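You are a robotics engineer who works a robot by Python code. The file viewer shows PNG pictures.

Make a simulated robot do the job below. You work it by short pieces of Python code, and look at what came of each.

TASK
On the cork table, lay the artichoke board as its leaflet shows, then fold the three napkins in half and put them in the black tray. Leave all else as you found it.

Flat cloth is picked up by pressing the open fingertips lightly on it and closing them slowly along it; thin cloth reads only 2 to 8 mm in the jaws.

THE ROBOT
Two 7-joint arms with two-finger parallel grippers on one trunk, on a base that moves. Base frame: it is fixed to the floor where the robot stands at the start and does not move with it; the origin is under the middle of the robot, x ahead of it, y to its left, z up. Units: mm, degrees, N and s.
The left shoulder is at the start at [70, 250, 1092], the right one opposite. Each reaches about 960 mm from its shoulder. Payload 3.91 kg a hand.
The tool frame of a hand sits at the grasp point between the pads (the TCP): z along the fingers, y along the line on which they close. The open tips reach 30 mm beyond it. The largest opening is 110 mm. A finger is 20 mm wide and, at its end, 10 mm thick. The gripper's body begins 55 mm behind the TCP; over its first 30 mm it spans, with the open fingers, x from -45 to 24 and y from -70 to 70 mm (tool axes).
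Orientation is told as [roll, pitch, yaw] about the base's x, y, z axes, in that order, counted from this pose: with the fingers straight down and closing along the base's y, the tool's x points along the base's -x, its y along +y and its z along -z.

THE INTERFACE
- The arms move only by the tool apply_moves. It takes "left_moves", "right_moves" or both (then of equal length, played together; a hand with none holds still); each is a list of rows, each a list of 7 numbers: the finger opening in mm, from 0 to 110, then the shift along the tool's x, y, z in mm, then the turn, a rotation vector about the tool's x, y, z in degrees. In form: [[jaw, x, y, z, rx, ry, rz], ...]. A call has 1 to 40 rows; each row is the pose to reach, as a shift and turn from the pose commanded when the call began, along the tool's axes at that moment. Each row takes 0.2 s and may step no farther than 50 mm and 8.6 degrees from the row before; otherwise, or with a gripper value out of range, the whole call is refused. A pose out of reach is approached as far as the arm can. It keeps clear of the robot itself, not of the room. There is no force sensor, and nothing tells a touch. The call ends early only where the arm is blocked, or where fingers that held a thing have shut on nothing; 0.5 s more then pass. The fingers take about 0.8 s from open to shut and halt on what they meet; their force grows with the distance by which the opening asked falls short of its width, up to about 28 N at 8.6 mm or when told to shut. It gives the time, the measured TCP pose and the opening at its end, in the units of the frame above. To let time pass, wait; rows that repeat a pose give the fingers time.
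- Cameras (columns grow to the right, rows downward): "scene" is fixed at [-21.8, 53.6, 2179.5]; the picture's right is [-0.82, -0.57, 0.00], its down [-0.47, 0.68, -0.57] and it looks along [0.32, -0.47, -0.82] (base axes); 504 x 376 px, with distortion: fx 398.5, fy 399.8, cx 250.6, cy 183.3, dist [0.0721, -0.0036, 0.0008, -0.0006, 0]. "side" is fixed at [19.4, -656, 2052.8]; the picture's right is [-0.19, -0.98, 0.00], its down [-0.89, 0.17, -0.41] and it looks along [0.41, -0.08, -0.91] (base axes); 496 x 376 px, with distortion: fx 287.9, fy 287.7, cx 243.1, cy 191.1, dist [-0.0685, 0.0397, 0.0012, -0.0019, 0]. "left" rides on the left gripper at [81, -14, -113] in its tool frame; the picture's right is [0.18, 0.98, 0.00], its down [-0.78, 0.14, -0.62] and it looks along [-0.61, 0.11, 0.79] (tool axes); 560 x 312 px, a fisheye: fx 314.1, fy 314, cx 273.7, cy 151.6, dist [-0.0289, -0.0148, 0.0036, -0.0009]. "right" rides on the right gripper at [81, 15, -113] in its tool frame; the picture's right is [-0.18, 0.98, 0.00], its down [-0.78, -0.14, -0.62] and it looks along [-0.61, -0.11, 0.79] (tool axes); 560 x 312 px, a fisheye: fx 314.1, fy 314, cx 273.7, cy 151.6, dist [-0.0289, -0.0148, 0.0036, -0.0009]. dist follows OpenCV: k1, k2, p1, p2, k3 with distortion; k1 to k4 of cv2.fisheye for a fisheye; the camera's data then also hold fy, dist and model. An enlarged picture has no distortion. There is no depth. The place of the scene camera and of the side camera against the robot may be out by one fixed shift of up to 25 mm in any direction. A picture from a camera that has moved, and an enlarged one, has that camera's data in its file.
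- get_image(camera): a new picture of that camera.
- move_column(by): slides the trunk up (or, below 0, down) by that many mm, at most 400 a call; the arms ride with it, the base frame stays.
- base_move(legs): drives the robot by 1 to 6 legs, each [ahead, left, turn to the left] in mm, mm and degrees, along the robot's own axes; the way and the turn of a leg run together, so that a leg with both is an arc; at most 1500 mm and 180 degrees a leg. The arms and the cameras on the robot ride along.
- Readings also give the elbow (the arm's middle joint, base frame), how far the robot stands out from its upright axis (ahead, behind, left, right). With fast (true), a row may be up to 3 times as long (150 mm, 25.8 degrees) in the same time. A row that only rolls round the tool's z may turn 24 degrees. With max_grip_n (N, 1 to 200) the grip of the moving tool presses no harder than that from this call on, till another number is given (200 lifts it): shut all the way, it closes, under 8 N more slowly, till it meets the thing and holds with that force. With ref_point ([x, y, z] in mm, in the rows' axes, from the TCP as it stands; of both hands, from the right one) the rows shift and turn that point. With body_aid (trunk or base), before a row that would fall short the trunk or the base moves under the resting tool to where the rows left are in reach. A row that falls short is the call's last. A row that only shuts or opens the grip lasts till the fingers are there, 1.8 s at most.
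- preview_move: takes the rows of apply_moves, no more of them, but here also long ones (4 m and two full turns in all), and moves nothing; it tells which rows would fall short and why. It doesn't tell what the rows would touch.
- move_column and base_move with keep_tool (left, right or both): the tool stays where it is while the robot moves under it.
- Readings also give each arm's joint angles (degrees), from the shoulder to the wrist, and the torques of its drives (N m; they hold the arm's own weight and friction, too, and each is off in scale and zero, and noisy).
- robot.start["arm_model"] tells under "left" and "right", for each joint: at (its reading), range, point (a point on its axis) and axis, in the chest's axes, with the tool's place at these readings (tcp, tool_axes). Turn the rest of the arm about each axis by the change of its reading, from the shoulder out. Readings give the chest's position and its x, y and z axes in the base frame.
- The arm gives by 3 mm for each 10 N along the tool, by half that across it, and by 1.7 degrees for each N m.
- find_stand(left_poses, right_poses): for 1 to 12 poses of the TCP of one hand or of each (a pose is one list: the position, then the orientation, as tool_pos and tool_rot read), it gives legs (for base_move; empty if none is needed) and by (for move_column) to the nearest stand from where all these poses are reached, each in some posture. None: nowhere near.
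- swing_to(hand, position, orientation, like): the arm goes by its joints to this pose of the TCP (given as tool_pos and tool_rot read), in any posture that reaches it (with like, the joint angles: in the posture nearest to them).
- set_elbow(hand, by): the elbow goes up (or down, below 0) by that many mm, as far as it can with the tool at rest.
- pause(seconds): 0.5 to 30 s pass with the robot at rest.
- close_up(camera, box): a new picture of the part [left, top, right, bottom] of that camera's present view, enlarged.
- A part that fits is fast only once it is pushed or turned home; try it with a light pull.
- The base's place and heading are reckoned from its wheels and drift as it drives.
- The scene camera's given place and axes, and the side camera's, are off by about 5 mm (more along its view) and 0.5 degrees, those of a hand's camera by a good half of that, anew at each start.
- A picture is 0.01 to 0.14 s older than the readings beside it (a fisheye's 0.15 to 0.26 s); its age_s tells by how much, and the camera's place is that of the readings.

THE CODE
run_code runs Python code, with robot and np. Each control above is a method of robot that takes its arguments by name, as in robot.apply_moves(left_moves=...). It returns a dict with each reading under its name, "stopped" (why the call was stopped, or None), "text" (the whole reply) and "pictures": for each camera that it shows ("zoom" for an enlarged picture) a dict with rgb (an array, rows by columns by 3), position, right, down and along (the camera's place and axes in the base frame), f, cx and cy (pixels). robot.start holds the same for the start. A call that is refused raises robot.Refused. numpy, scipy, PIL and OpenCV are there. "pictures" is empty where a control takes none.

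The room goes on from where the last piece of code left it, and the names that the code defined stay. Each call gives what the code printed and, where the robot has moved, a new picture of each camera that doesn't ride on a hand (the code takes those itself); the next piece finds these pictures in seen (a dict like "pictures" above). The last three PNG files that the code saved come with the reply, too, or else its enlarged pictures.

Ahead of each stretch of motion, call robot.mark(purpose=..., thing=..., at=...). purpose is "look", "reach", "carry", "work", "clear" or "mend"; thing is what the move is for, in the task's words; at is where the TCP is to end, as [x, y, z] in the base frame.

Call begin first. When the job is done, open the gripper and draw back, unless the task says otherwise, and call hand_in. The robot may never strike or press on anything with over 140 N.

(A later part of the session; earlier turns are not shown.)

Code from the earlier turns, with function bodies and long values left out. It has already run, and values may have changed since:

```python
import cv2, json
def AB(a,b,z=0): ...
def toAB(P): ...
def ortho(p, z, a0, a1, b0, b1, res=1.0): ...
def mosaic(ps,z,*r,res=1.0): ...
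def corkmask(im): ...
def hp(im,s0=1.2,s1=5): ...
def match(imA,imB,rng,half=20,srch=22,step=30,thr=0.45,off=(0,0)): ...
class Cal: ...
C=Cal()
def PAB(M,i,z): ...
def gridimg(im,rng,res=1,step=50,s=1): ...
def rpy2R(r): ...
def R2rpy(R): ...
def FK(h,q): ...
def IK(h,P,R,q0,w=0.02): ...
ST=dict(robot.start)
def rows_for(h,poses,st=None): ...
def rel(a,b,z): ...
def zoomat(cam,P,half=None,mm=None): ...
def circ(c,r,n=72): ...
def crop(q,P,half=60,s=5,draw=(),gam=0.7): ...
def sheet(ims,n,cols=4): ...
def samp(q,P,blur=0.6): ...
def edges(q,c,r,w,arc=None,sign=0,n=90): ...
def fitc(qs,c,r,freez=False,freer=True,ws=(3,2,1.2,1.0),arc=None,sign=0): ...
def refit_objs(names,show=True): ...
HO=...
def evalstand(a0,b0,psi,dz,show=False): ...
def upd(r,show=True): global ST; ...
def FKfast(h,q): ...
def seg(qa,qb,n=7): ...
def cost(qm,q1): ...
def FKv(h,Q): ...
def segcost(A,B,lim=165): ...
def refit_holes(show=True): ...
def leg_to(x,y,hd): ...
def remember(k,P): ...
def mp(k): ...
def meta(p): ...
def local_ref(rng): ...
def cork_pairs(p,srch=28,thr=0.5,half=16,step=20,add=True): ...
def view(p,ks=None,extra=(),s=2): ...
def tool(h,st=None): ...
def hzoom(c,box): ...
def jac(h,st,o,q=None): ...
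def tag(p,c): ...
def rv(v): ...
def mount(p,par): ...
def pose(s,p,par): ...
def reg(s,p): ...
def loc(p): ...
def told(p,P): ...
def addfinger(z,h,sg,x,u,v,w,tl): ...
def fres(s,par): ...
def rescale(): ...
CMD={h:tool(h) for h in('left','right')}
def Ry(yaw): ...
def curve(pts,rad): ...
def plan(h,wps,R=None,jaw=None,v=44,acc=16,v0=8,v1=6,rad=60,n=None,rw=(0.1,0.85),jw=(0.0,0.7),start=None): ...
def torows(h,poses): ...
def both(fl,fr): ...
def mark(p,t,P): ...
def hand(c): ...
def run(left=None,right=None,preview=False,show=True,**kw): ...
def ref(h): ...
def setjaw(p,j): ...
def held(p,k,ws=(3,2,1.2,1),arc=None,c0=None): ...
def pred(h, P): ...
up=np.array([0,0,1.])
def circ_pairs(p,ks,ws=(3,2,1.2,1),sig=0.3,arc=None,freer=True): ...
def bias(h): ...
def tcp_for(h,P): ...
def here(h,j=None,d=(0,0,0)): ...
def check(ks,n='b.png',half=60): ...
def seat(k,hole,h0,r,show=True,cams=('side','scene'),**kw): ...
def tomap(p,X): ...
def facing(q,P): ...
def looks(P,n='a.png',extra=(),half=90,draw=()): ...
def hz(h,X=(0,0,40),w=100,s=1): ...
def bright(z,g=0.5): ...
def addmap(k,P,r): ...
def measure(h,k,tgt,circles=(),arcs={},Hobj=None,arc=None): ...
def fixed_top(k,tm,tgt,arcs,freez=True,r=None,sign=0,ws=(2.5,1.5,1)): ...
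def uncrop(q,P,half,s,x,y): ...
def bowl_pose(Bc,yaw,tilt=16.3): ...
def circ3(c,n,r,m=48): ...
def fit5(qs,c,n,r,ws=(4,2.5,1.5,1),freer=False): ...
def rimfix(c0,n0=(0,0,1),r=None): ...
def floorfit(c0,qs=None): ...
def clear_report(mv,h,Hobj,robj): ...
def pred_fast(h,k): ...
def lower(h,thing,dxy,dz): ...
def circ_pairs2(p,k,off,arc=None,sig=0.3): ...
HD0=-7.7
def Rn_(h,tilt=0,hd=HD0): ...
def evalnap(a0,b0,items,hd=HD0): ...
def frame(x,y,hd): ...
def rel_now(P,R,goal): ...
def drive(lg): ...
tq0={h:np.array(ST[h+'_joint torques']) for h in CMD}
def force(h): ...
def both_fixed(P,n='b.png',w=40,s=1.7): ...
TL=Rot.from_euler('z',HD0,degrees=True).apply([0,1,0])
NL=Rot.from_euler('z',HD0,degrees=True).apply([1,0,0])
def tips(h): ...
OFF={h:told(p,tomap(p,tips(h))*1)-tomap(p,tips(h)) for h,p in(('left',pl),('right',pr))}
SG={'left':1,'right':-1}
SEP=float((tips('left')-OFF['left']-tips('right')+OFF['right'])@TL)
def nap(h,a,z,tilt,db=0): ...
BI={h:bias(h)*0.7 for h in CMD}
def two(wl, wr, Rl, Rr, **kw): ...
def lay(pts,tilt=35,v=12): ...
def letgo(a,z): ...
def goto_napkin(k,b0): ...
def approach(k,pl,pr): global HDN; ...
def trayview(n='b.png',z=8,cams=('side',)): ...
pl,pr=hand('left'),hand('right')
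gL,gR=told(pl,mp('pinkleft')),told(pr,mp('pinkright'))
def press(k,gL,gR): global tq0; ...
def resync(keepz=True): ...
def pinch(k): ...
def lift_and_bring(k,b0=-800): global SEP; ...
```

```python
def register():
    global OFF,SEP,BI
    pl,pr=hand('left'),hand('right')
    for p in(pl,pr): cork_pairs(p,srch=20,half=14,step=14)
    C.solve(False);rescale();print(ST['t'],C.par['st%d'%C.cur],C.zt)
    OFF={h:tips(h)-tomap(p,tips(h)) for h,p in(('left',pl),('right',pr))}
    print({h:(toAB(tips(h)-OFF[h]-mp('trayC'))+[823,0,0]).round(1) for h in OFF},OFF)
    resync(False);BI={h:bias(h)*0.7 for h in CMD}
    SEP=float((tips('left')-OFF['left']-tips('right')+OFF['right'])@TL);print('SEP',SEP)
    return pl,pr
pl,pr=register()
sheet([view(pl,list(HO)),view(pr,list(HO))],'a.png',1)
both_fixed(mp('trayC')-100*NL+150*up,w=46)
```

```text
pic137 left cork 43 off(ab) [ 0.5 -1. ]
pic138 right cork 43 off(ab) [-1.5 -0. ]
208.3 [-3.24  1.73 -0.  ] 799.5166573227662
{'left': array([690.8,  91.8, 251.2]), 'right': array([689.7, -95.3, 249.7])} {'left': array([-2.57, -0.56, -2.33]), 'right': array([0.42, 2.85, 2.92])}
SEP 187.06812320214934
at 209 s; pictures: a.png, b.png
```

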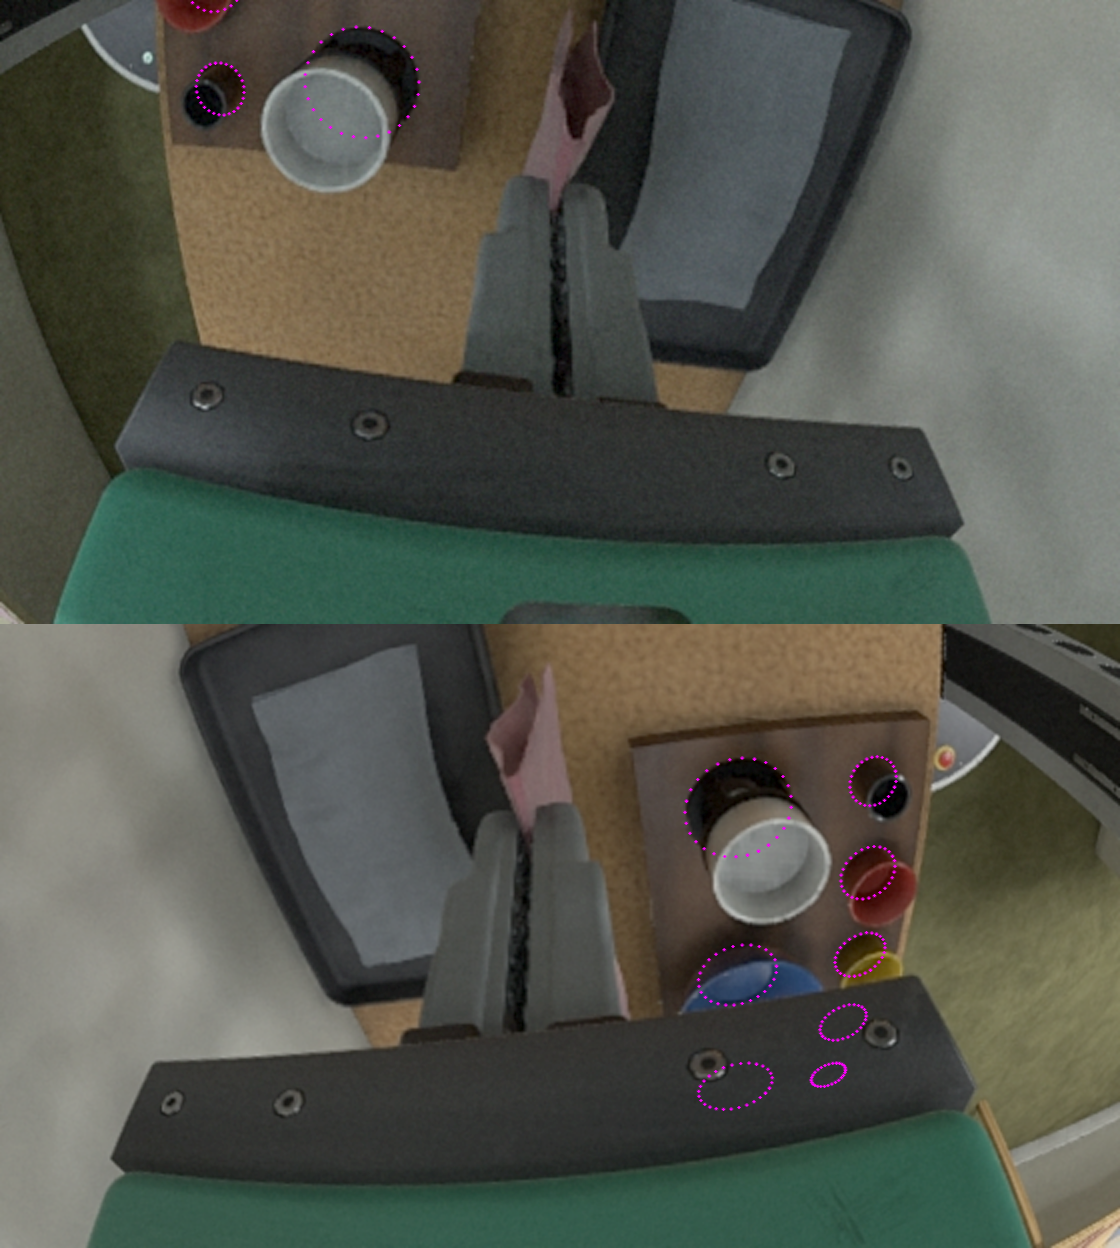

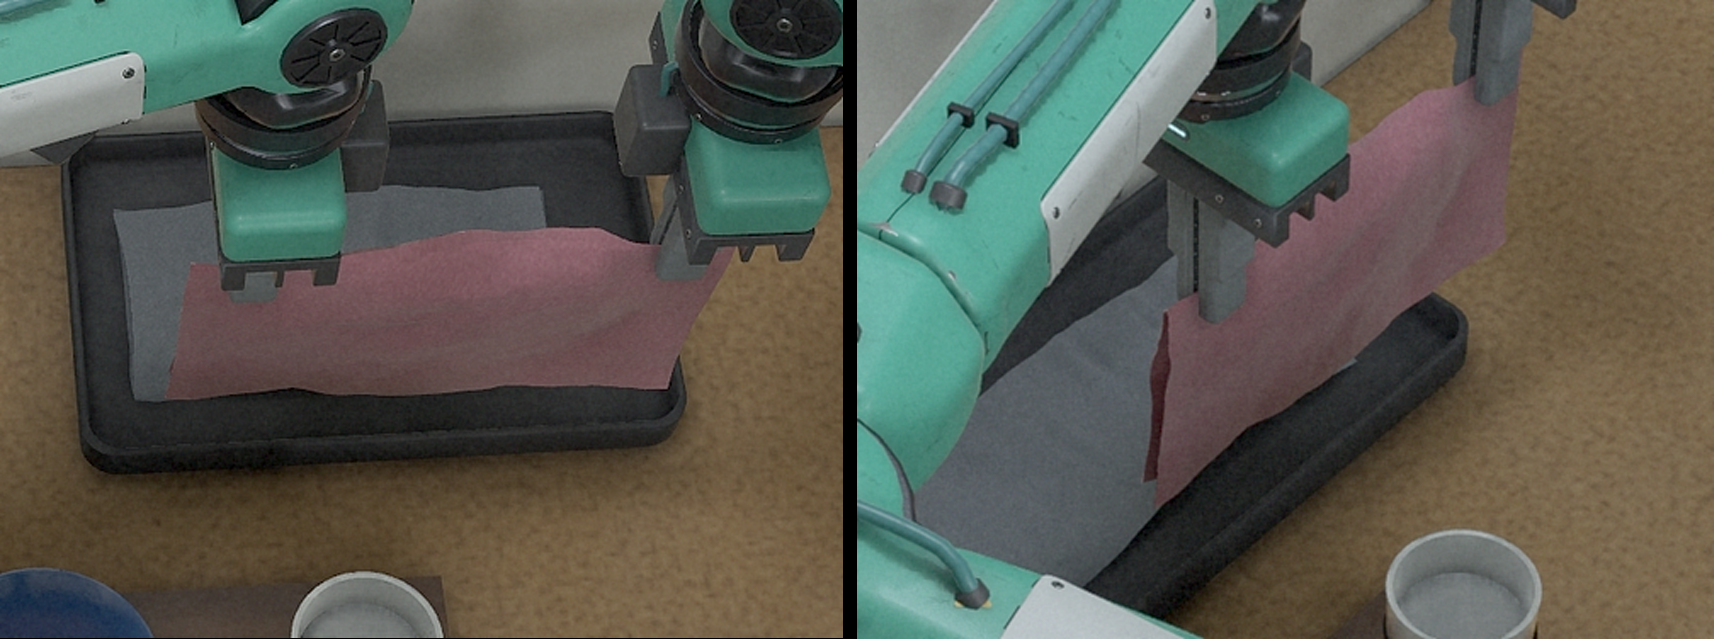

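```python
DB=4
def nap(h,a,z,tilt):
    R=Rn_(h,tilt);Tp=mp('trayC')+(a-823)*NL+(SG[h]*SEP/2+DB)*TL+z*up+OFF[h]+BI[h]
    return Tp-30*R[:,2],R
def to_back(k,da,dz):
    W={h:[nap(h,875+da,175+dz,35)[0],nap(h,897+da,118+dz,35)[0]] for h in CMD}
    mark('carry',k+' napkin',nap('right',786+da,19+dz,35)[0])
    mv=two(W['left'],W['right'],Rn_('left',35),Rn_('right',35),v=26,acc=4,v0=3,v1=2,rad=45,rw=(0.0,0.75))
    assert run(**mv,preview=True);run(**mv)
SEP-=1.0
to_back('pink',-8,6)
pl,pr=hand('left'),hand('right')
sheet([view(pl,[]),view(pr,[])],'a.png',1)
both_fixed(mp('trayC')+60*up,w=46)
```

```text
preview 15 every row is in reach
left rows 15 at [ 765.1 -887.1  945.2] [ 34.8  -0.2 -97.7] err [-1.   0.1 -0.6] cmd-meas [ 1.  -0.1  0.6] w 1.9 [  90   15 -105   80   57  -63  -12]
right rows 15 at [  744.1 -1068.2   951.6] [-34.9   0.   82.5] err [ 1.2 -0.2  0.6] cmd-meas [-1.2  0.2 -0.6] w 2.1 [ 78  34 -87  89  50 -68 -28]
at 213 s; pictures: scene, side, a.png, b.png
```

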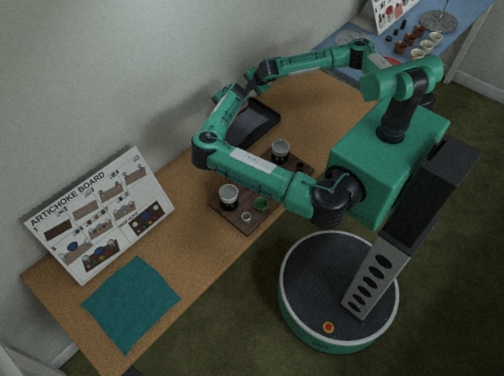

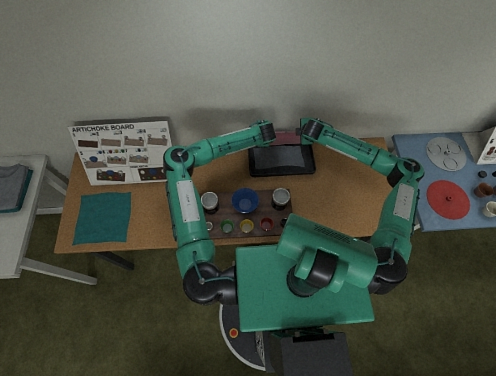

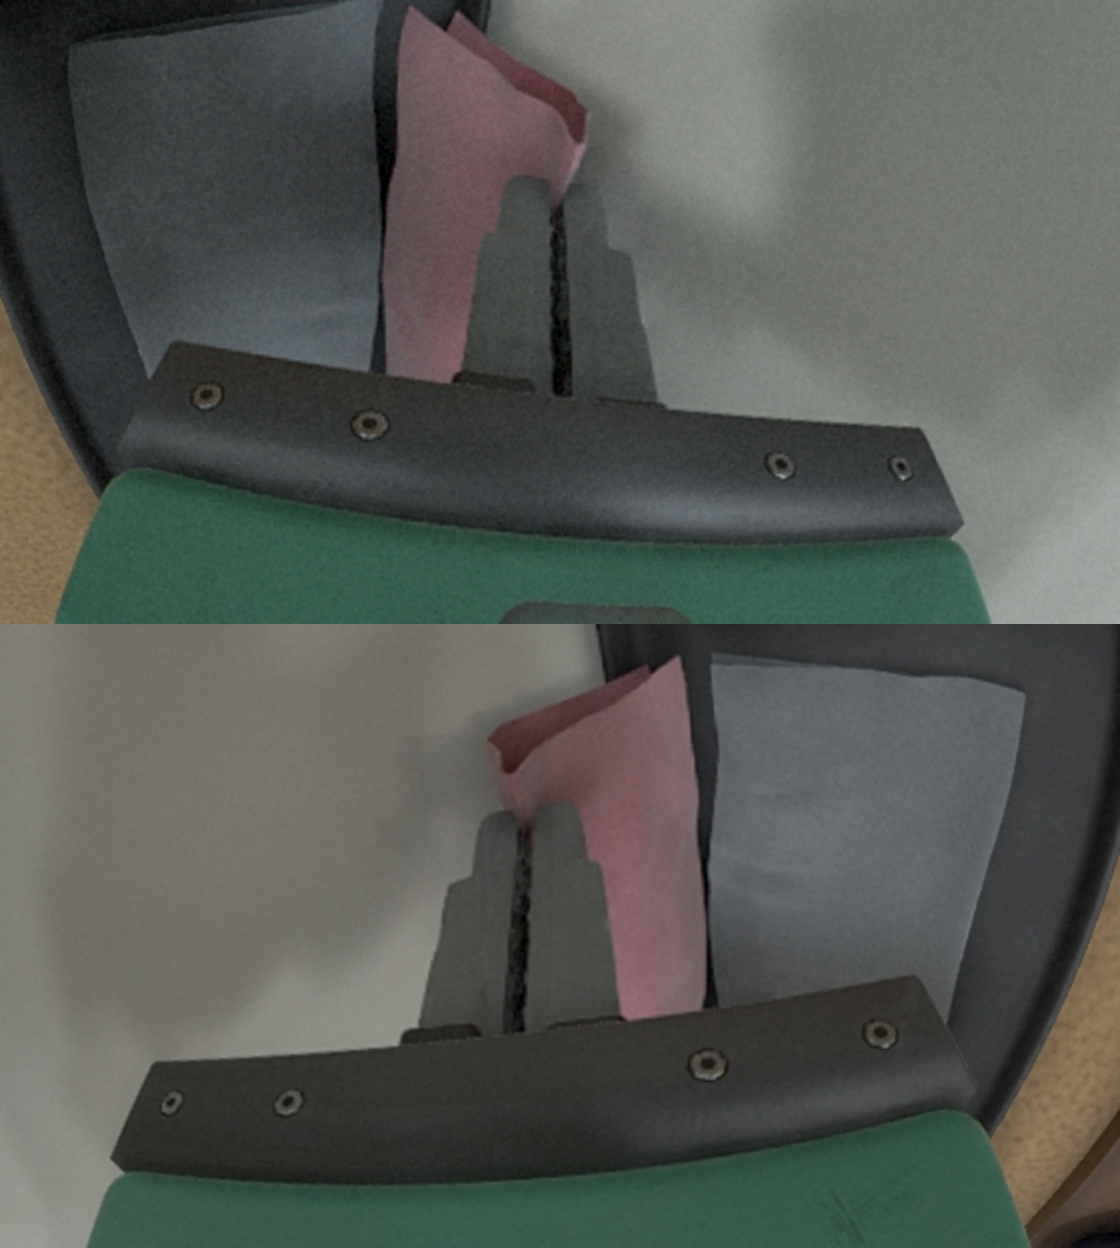

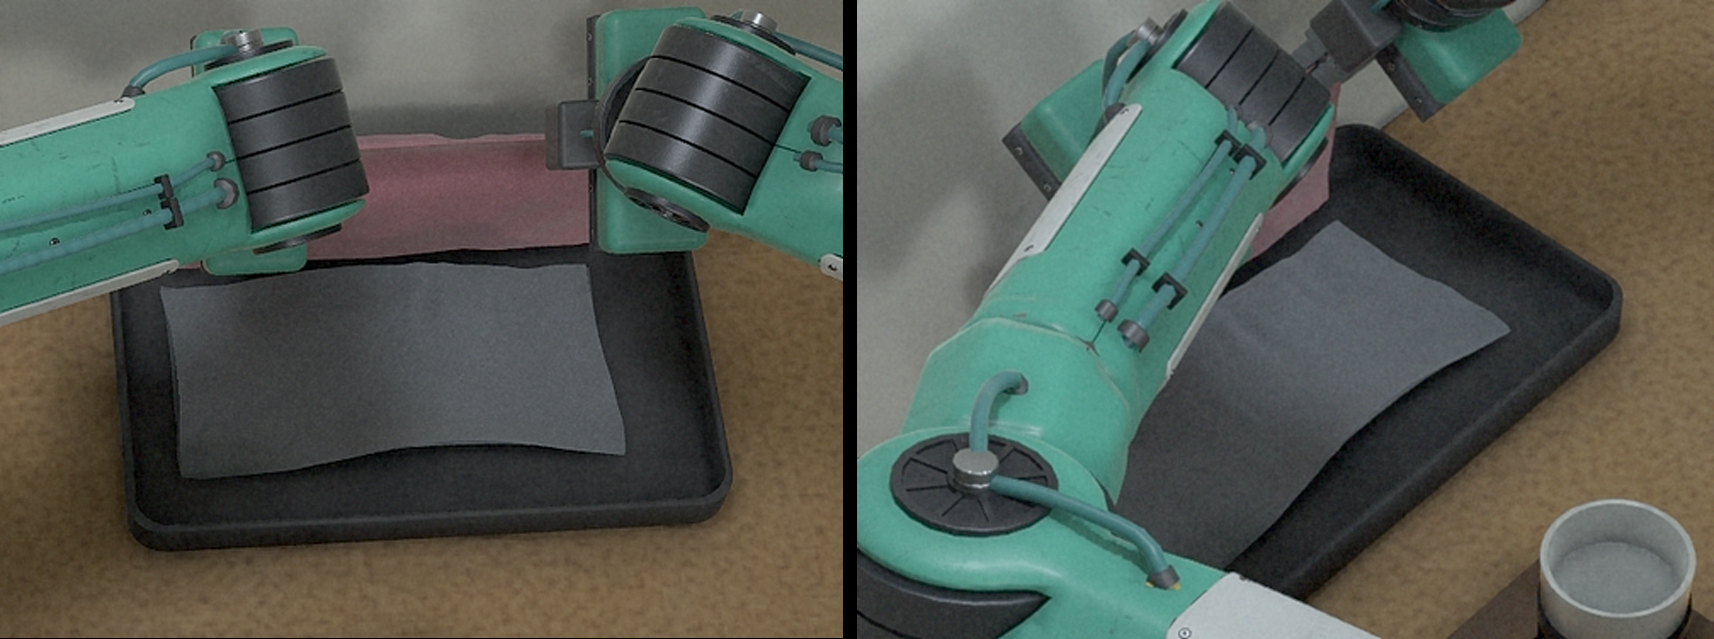

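```python
mv=lay([(879,116),(860,101),(817,62),(787,33),(777,25)])
assert run(**mv,preview=True);run(**mv)
pl,pr=hand('left'),hand('right')
sheet([view(pl,[]),view(pr,[])],'a.png',1)
both_fixed(mp('trayC')+20*up,w=46)
```

```text
preview 15 every row is in reach
left rows 15 at [ 653.5 -872.2  845.6] [ 35.   -0.1 -97.8] err [-1.6 -0.  -1.2] cmd-meas [1.6 0.  1.2] w 1.9 [  82   18 -111   96   41  -67    7]
right rows 15 at [  632.9 -1053.4   852.4] [-34.9   0.   82.4] err [ 1.  -0.4  0.4] cmd-meas [-1.   0.4 -0.4] w 2.1 [ 68  40 -91 106  34 -69 -13]
at 216 s; pictures: scene, side, a.png, b.png
```

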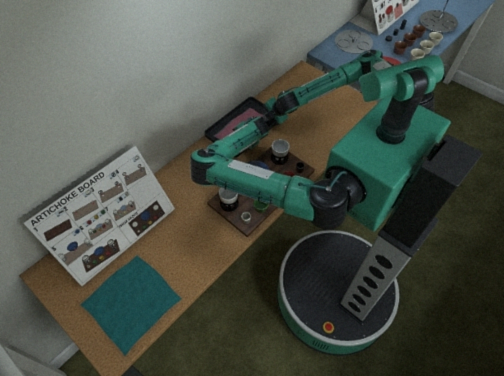

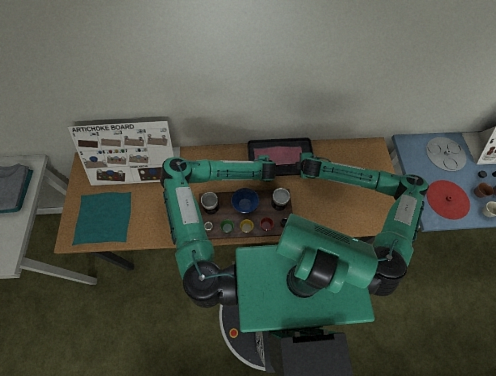

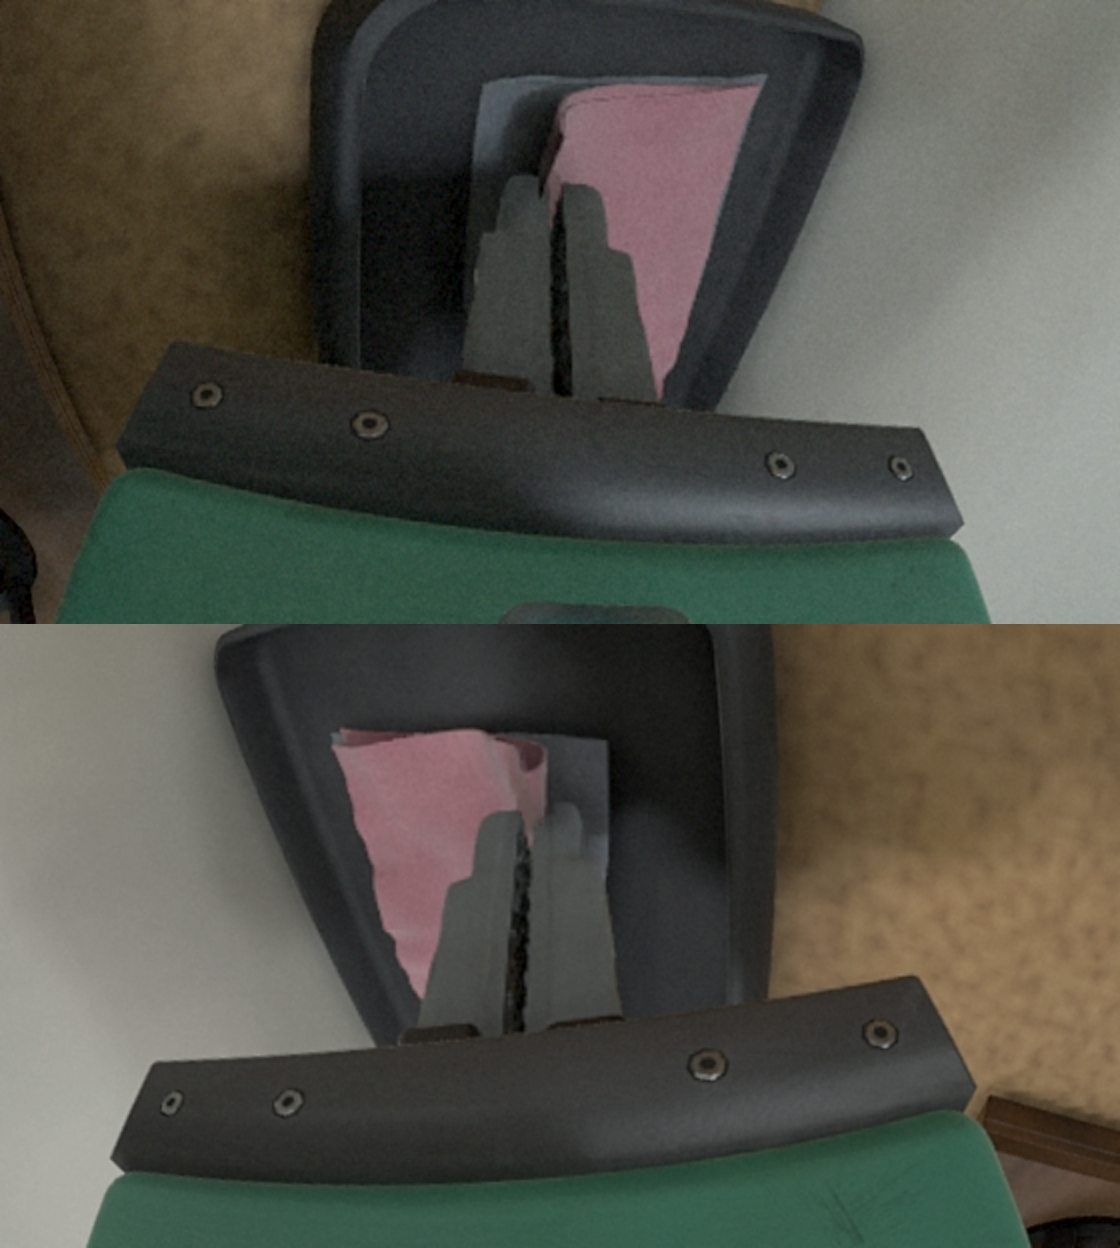

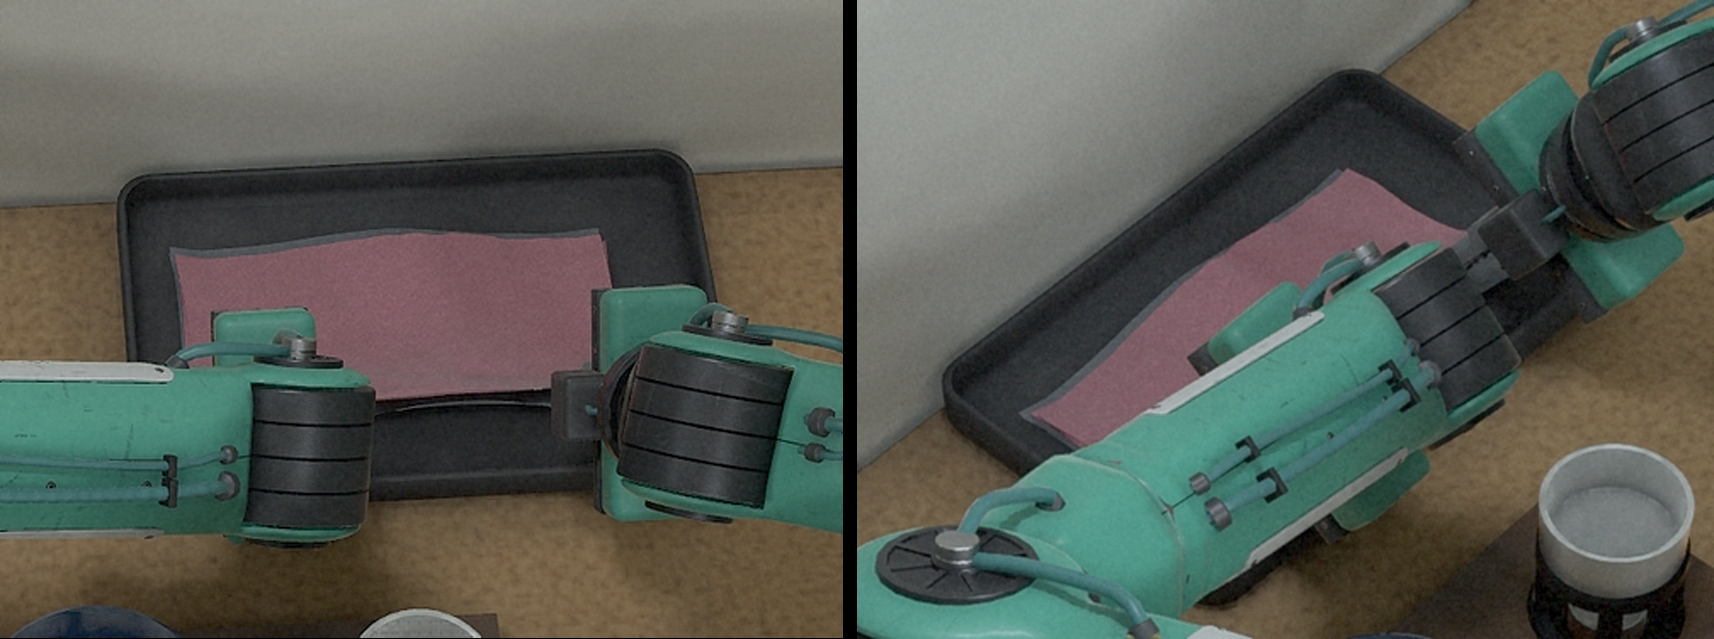

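```python
def letgo(k,a,z):
    mark('clear',k+' napkin',nap('right',725,140,35)[0])
    run(left=[here('left',16)],right=[here('right',16)])
    W={h:[nap(h,a-22,z+22,35)[0],nap(h,725,140,35)[0]] for h in CMD}
    mv=two(W['left'],W['right'],Rn_('left',35),Rn_('right',35),v=30,acc=5,v0=4,v1=6,rad=15)
    assert run(**mv,preview=True);run(**mv)
letgo('pink',777,25)
pl,pr=hand('left'),hand('right')
sheet([view(pl,[]),view(pr,[])],'a.png',1)
both_fixed(mp('trayC')+10*up,w=46)
```

```text
left rows 1 at [ 653.9 -871.9  846. ] [ 35.   -0.1 -97.8] err [-1.2  0.3 -0.8] cmd-meas [ 1.2 -0.3  0.8] w 15.8 [  82   18 -111   96   41  -67    6]
right rows 1 at [  633.2 -1053.4   852.7] [-34.8   0.   82.4] err [ 1.3 -0.4  0.7] cmd-meas [-1.3  0.4 -0.7] w 16.2 [ 68  40 -91 106  34 -69 -13]
preview 9 every row is in reach
left rows 9 at [ 602.  -864.9  960.6] [ 35.    0.  -97.7] err [-1.6  0.3 -1.2] cmd-meas [ 1.6 -0.3  1.2] w 15.8 [  92   21 -106  111   50  -78    9]
right rows 9 at [  581.3 -1046.3   967.2] [-34.8   0.   82.5] err [ 0.9 -0.2  0.2] cmd-meas [-0.9  0.2 -0.2] w 16.2 [ 76  45 -87 121  44 -81 -11]
at 219 s; pictures: scene, side, a.png, b.png
```

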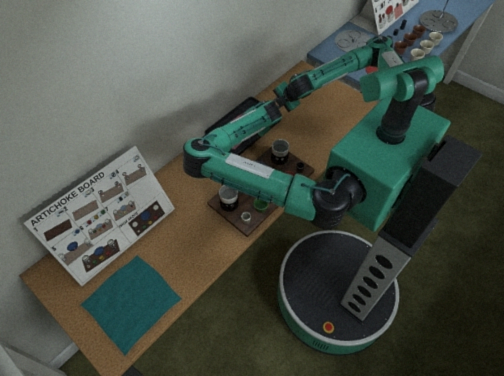

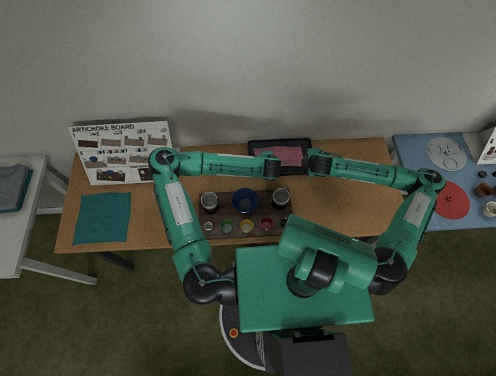

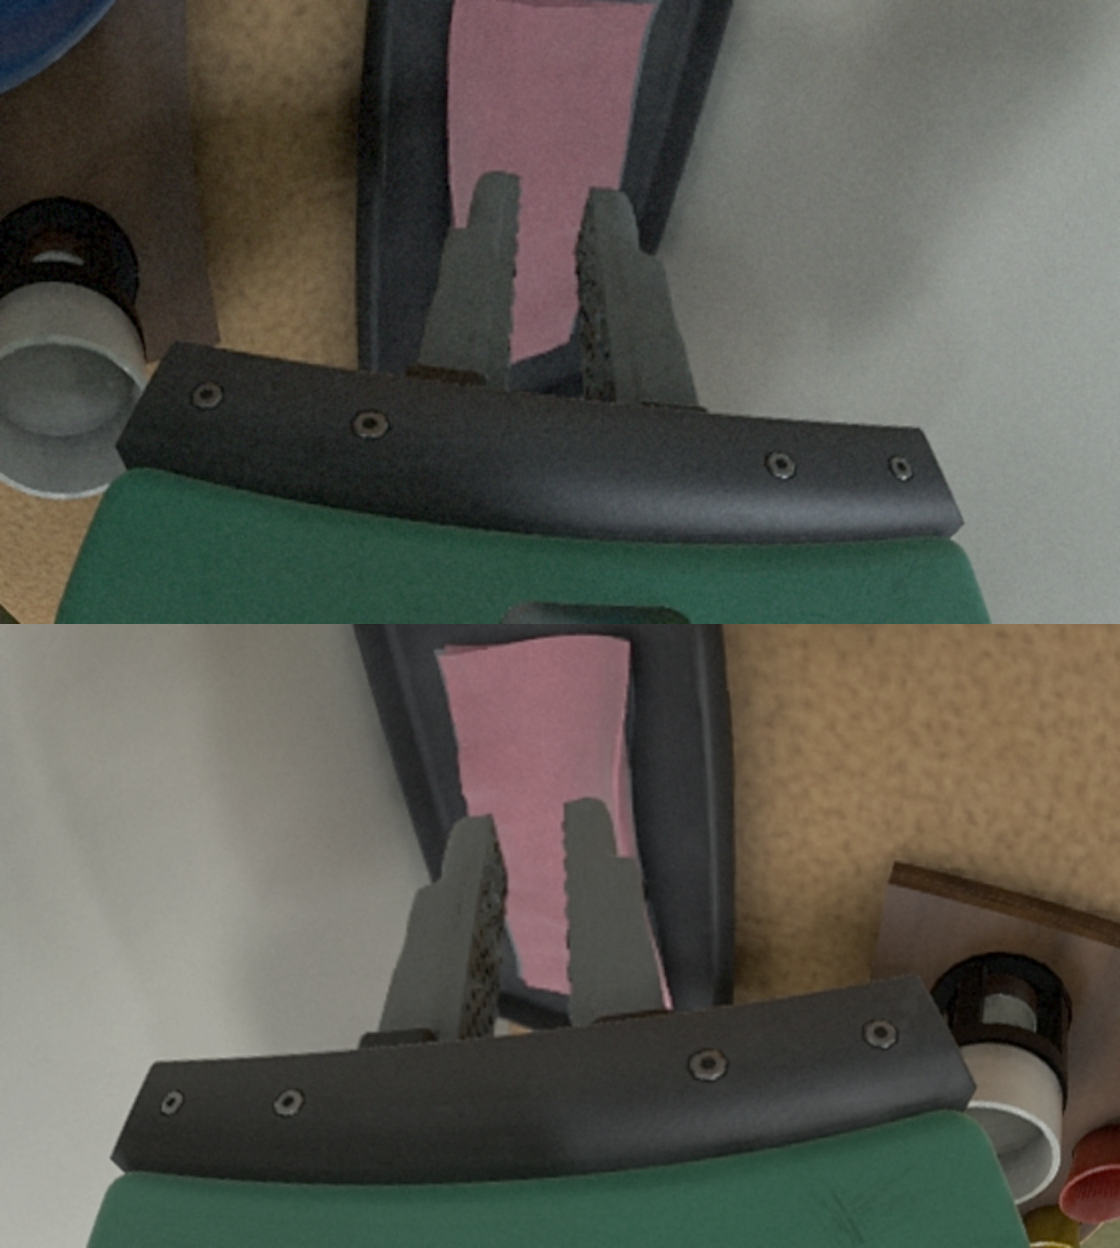

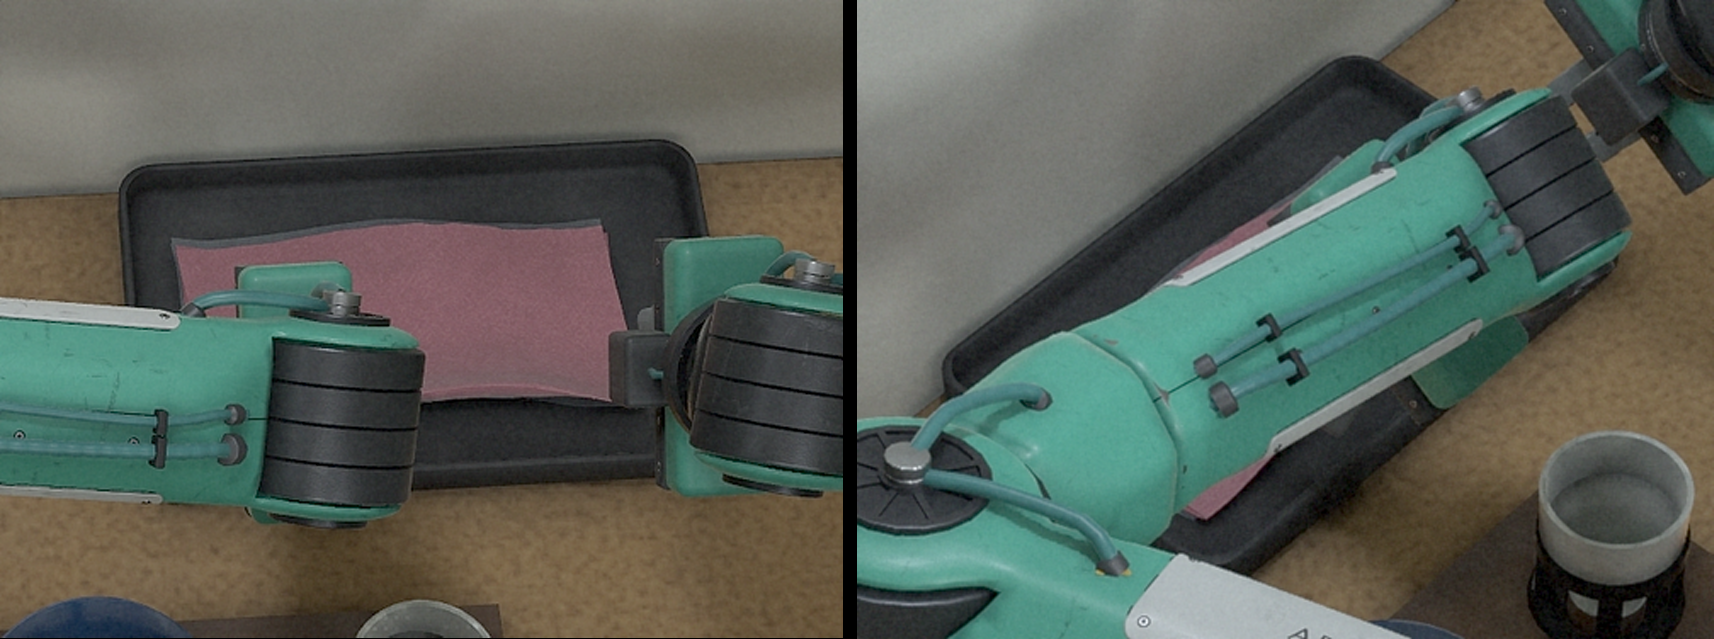

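```python
trayview(cams=('side','scene'))
print(SEP, DB)
```

```text
186.06812320214934 4
at 219 s; pictures: b.png
```

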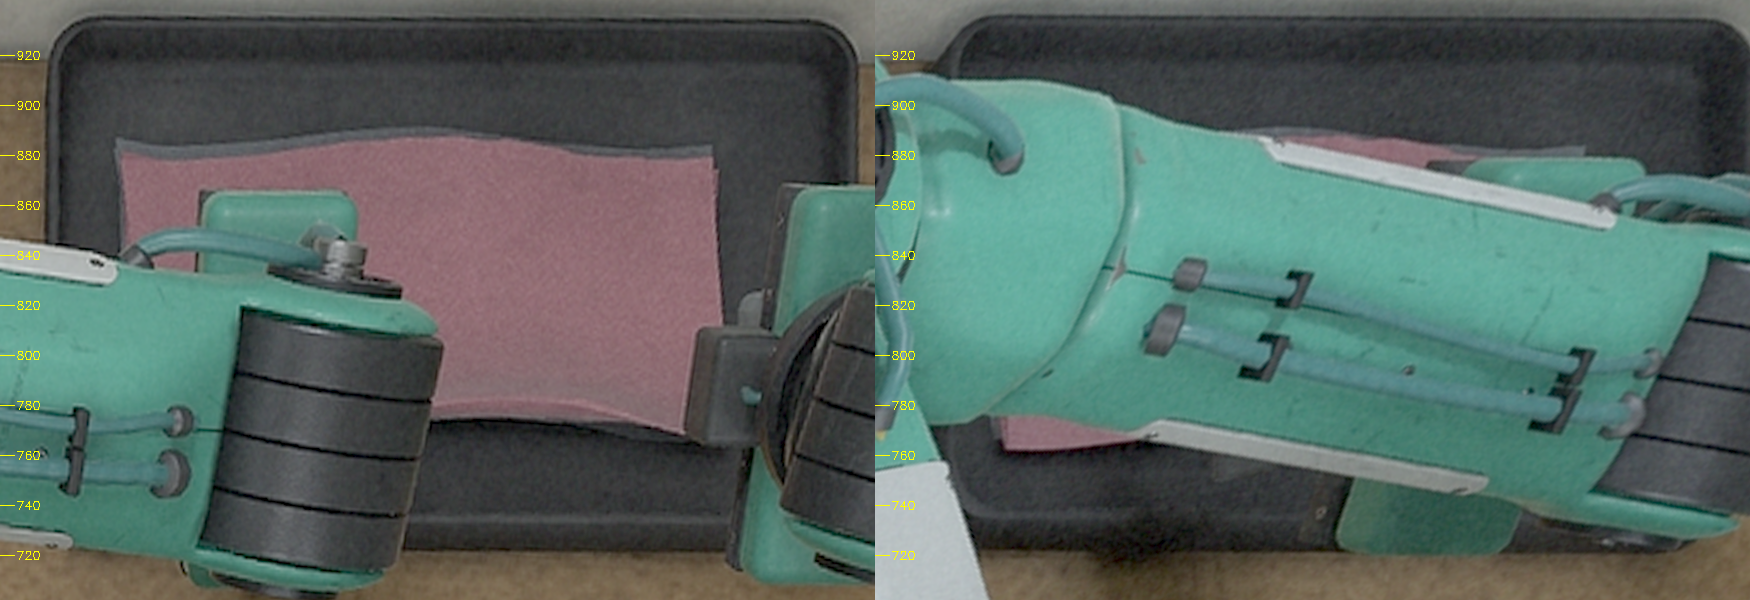

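```python
k='teal';b0=-240
G=AB(125,b0);goal=(G[0],G[1],HD0)
tg={h:rel_now(mp(k+h)+185*up+OFF[h]*[1,1,0],Rn_(h),goal) for h in CMD}
print({h:(toAB(tg[h][0])-[0,0,C.zt]).round() for h in tg},{h:toAB(mp(k+h)).round() for h in CMD})
mark('reach',k+' napkin',mp(k+'right')+30*up)
mv=two([tg['left'][0]],[tg['right'][0]],tg['left'][1],tg['right'][1],jaw=46,v=40,acc=10,v0=6,v1=6,rw=(0.1,0.9))
print([(toAB(p[1]+30*p[2][:,2])-[0,0,C.zt]).round().tolist() for p in mv['left']])
print(run(**mv,preview=True))
```

```text
{'left': array([ 566., -504.,  185.]), 'right': array([ 569., -687.,  185.])} {'left': array([568.,  50., 800.]), 'right': array([ 568., -136.,  800.])}
[[721.0, -772.0, 139.0], [711.0, -754.0, 139.0], [696.0, -728.0, 141.0], [676.0, -695.0, 142.0], [656.0, -660.0, 144.0], [636.0, -626.0, 146.0], [616.0, -591.0, 148.0], [596.0, -558.0, 151.0], [581.0, -531.0, 153.0], [571.0, -514.0, 154.0], [566.0, -504.0, 155.0]]
preview 11 every row is in reach
True
at 219 s; pictures: scene, side
```

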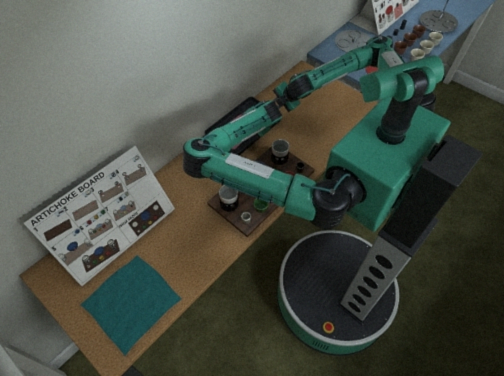

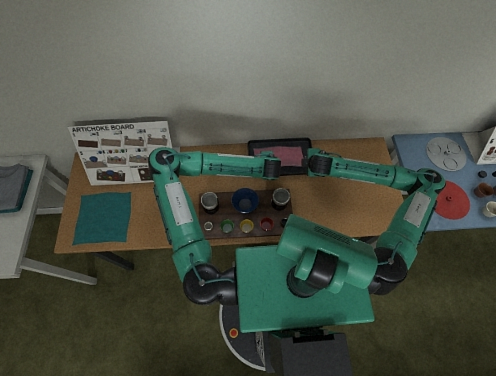

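```python
run(**mv)
for kk in ST:
    if 'elbow' in kk: print(kk,ST[kk],(toAB(np.array(ST[kk]))-[0,0,C.zt]).round())
print(leg_to(*goal))
```

```text
left rows 11 at [ 496.3 -571.7  983.6] [  0.1  -0.1 -97.4] err [-0.8  0.5 -1. ] cmd-meas [ 0.8 -0.5  1. ] w 46.1 [  99   66 -106  129   88  -82  -27]
right rows 11 at [ 478.4 -752.9  985. ] [-0.1  0.3 82.6] err [0.9 0.5 0.5] cmd-meas [-0.9 -0.5 -0.5] w 46.1 [ 79   4 -84 102  80 -98   7]
left_elbow [347.1, -235.0, 1225.1] [ 374. -189.  426.]
right_elbow [452.1, -1120.0, 1127.0] [  591. -1053.   327.]
[-3.9471805588327453, 557.013497484191, -0.40000000000000036]
at 223 s; pictures: scene, side
```

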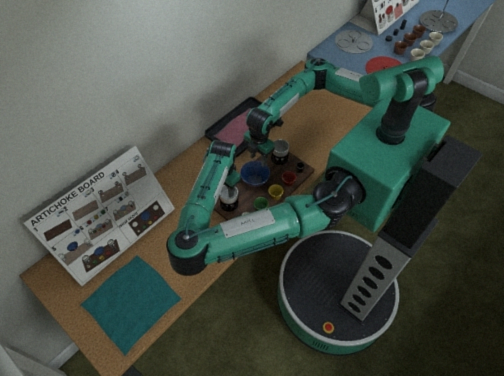

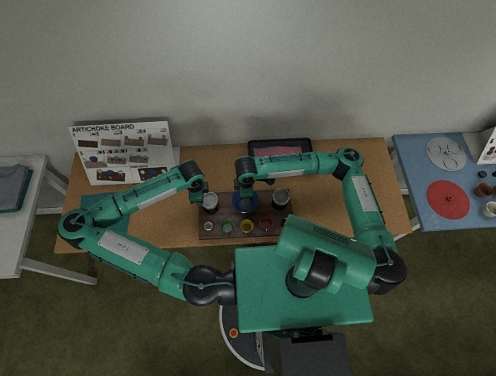

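```python
drive(leg_to(*goal))
```

```text
t 226.5 stopped None {}
  left [564.5 -18.7 983.3] [  0.1  -0.1 -97.6] 46.1 [  99   66 -106  129   88  -82  -27] elb [ 417.  319. 1224.]
  right [ 546.5 -200.2  985. ] [-0.2  0.3 82.4] 46.1 [ 79   4 -84 102  80 -98   7] elb [ 519. -567. 1127.]
[93.2, -253.7, -7.6] [ 125. -240.    0.]
at 226 s; pictures: scene, side
```

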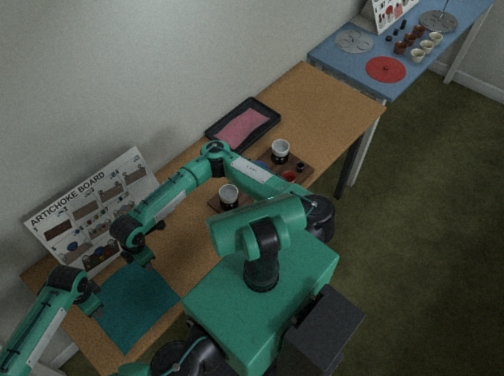

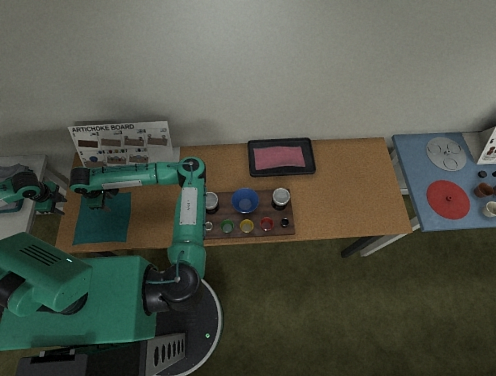

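```python
pl,pr=hand('left'),hand('right')
for p in(pl,pr): print(cork_pairs(p,srch=20,half=14,step=14))
C.solve(False);rescale();print(C.par['st%d'%C.cur],C.zt)
resync(False)
sheet([view(pl,['tealleft','tealright']),view(pr,['tealleft','tealright'])],'a.png',1)
trayview(cams=('side','scene'))
```

```text
few matches 0
0
pic146 right cork 12 off(ab) [ 0.4 -0.1]
12
[-2.84  2.25 -0.  ] 799.5135501114635
at 226 s; pictures: a.png, b.png
```

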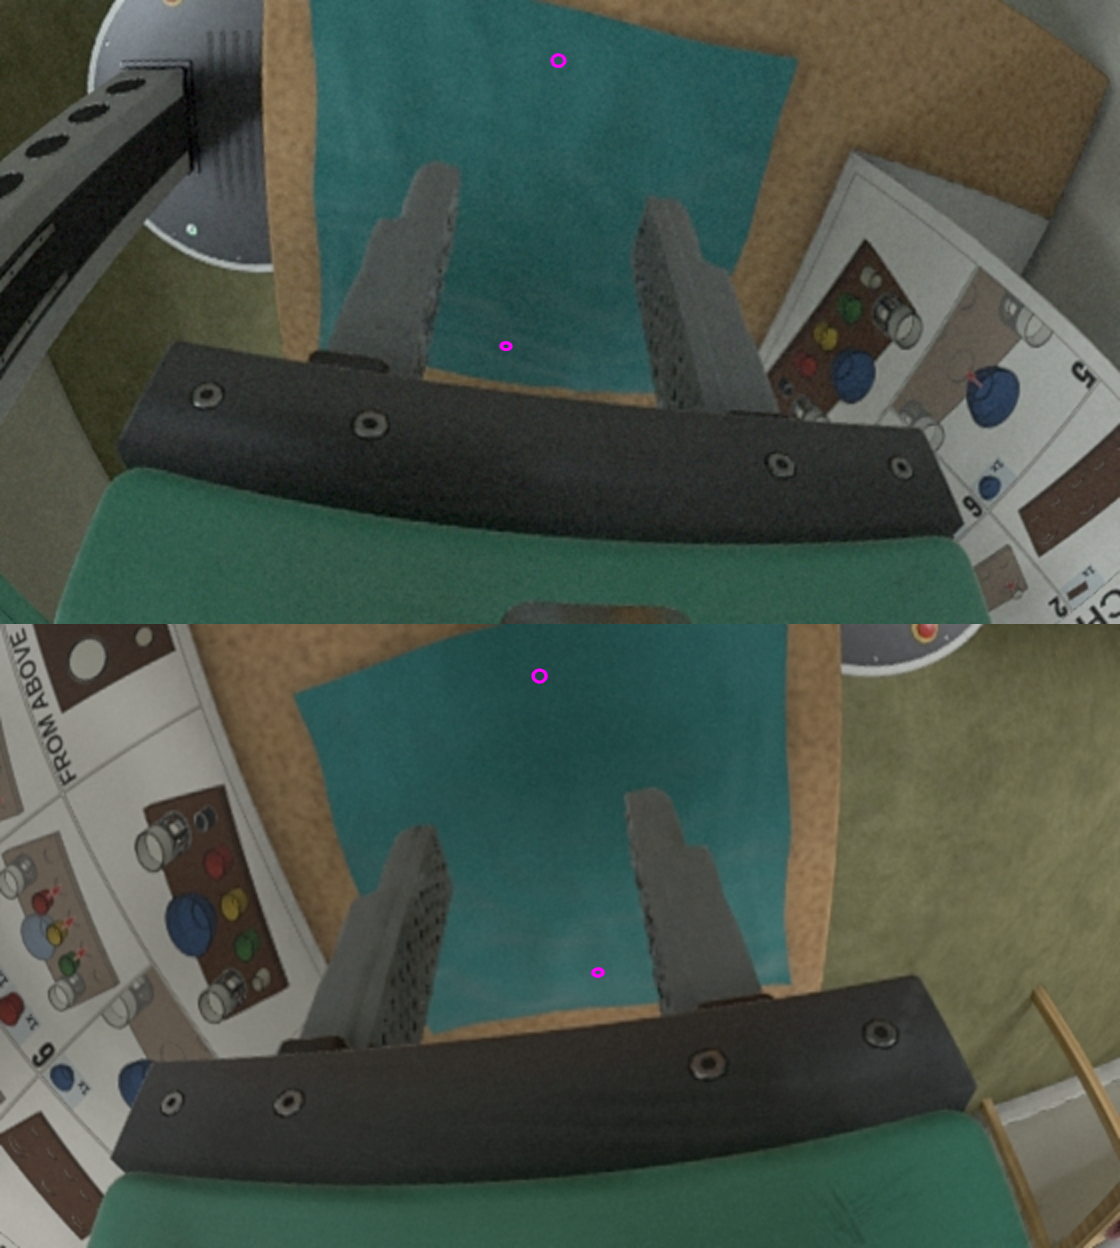

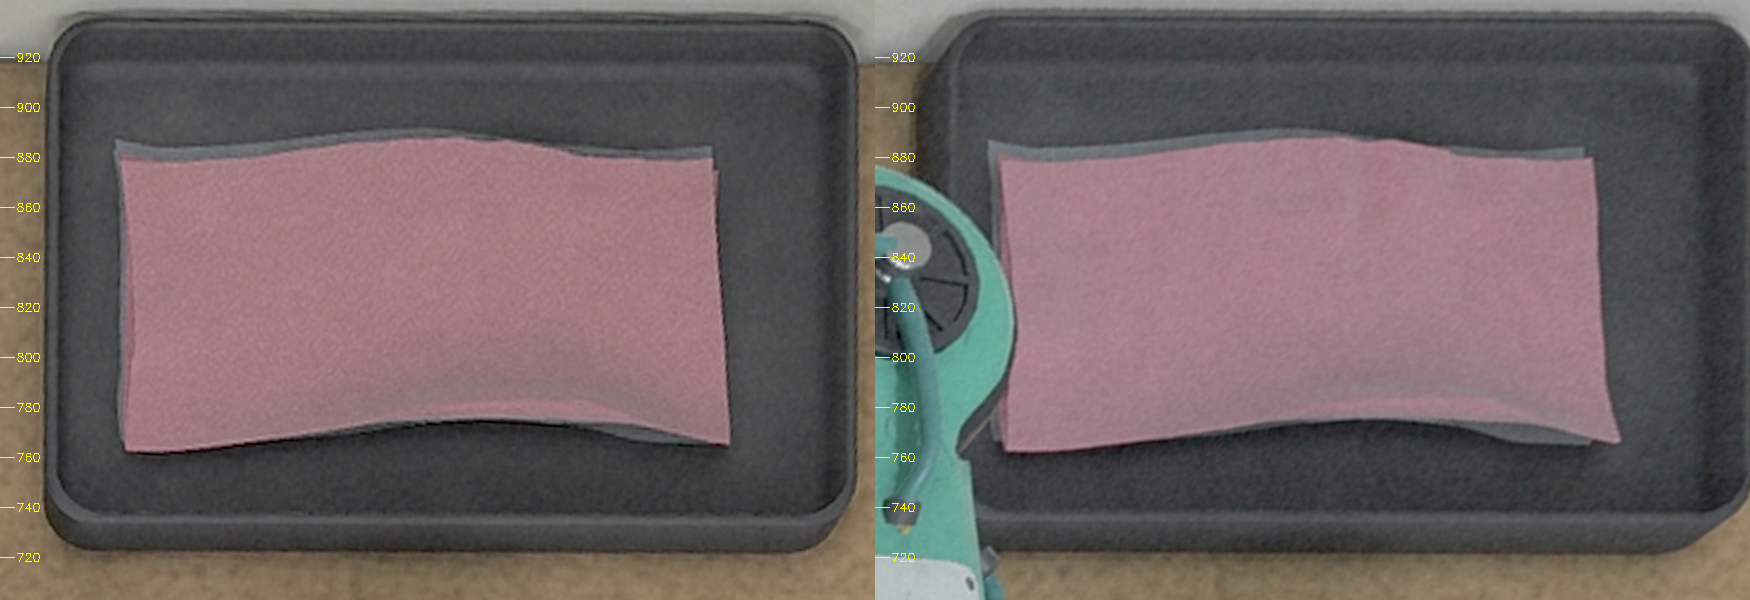

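```python
RT=(420,720,-200,120);ims=[]
for p in (pl,pr):
    im=ortho(C.fix(p),C.zt+1,*RT,res=0.5)[0];im=np.ascontiguousarray(im)
    for a in range(420,721,20):
        i=int((RT[1]-a)/0.5);cv2.line(im,(0,i),(14,i),(255,255,0),1);cv2.putText(im,str(a),(16,i+4),0,0.4,(255,255,0))
    for b in range(-200,121,40):
        j=int((RT[3]-b)/0.5);cv2.line(im,(j,0),(j,14),(255,255,0),1);cv2.putText(im,str(b),(j-10,26),0,0.4,(255,255,0))
    for kk in('tealleft','tealright'):
        q=toAB(mp(kk));cv2.circle(im,(int((RT[3]-q[1])/0.5),int((RT[1]-q[0])/0.5)),5,(255,0,255),1)
    ims.append(im)
sheet(ims,'a.png',2)
```

```text
at 226 s; pictures: a.png
```

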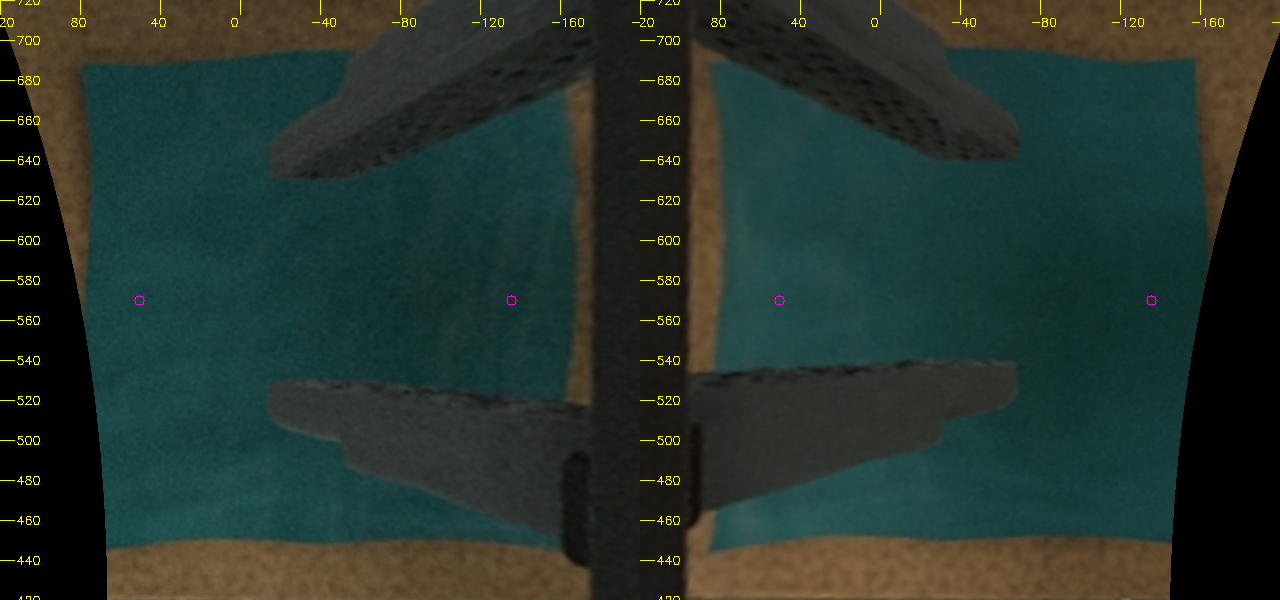

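```python
print([toAB(mp(kk)).round(1) for kk in('tealleft','tealright')])
gL,gR=approach('teal',pl,pr)
```

```text
[array([569.8,  50.4, 799.6]), array([ 569.7, -135.7,  799.6])]
heading -7.316031886068785
preview 6 every row is in reach
left rows 6 at [568.7 -22.8 846.8] [  0.   -0.1 -97.5] err [-1.6 -0.1 -1. ] cmd-meas [1.6 0.1 1. ] w 46.1 [  86   61 -114  122   72  -68  -24]
right rows 6 at [ 547.7 -203.8  852.9] [ 0.3  0.  82.8] err [ 0.6 -0.3  0.2] cmd-meas [-0.6  0.3 -0.2] w 46.1 [ 70   5 -93  97  69 -88   3]
few matches 0
pic148 right cork 24 off(ab) [-0.1 -1.6]
[568.52 -22.92 798.09] [ 546.71 -202.8   804.08] [568.69 -22.85 816.8 ] [ 547.54 -203.78  822.9 ]
at 228 s; pictures: scene, side, a.png
```

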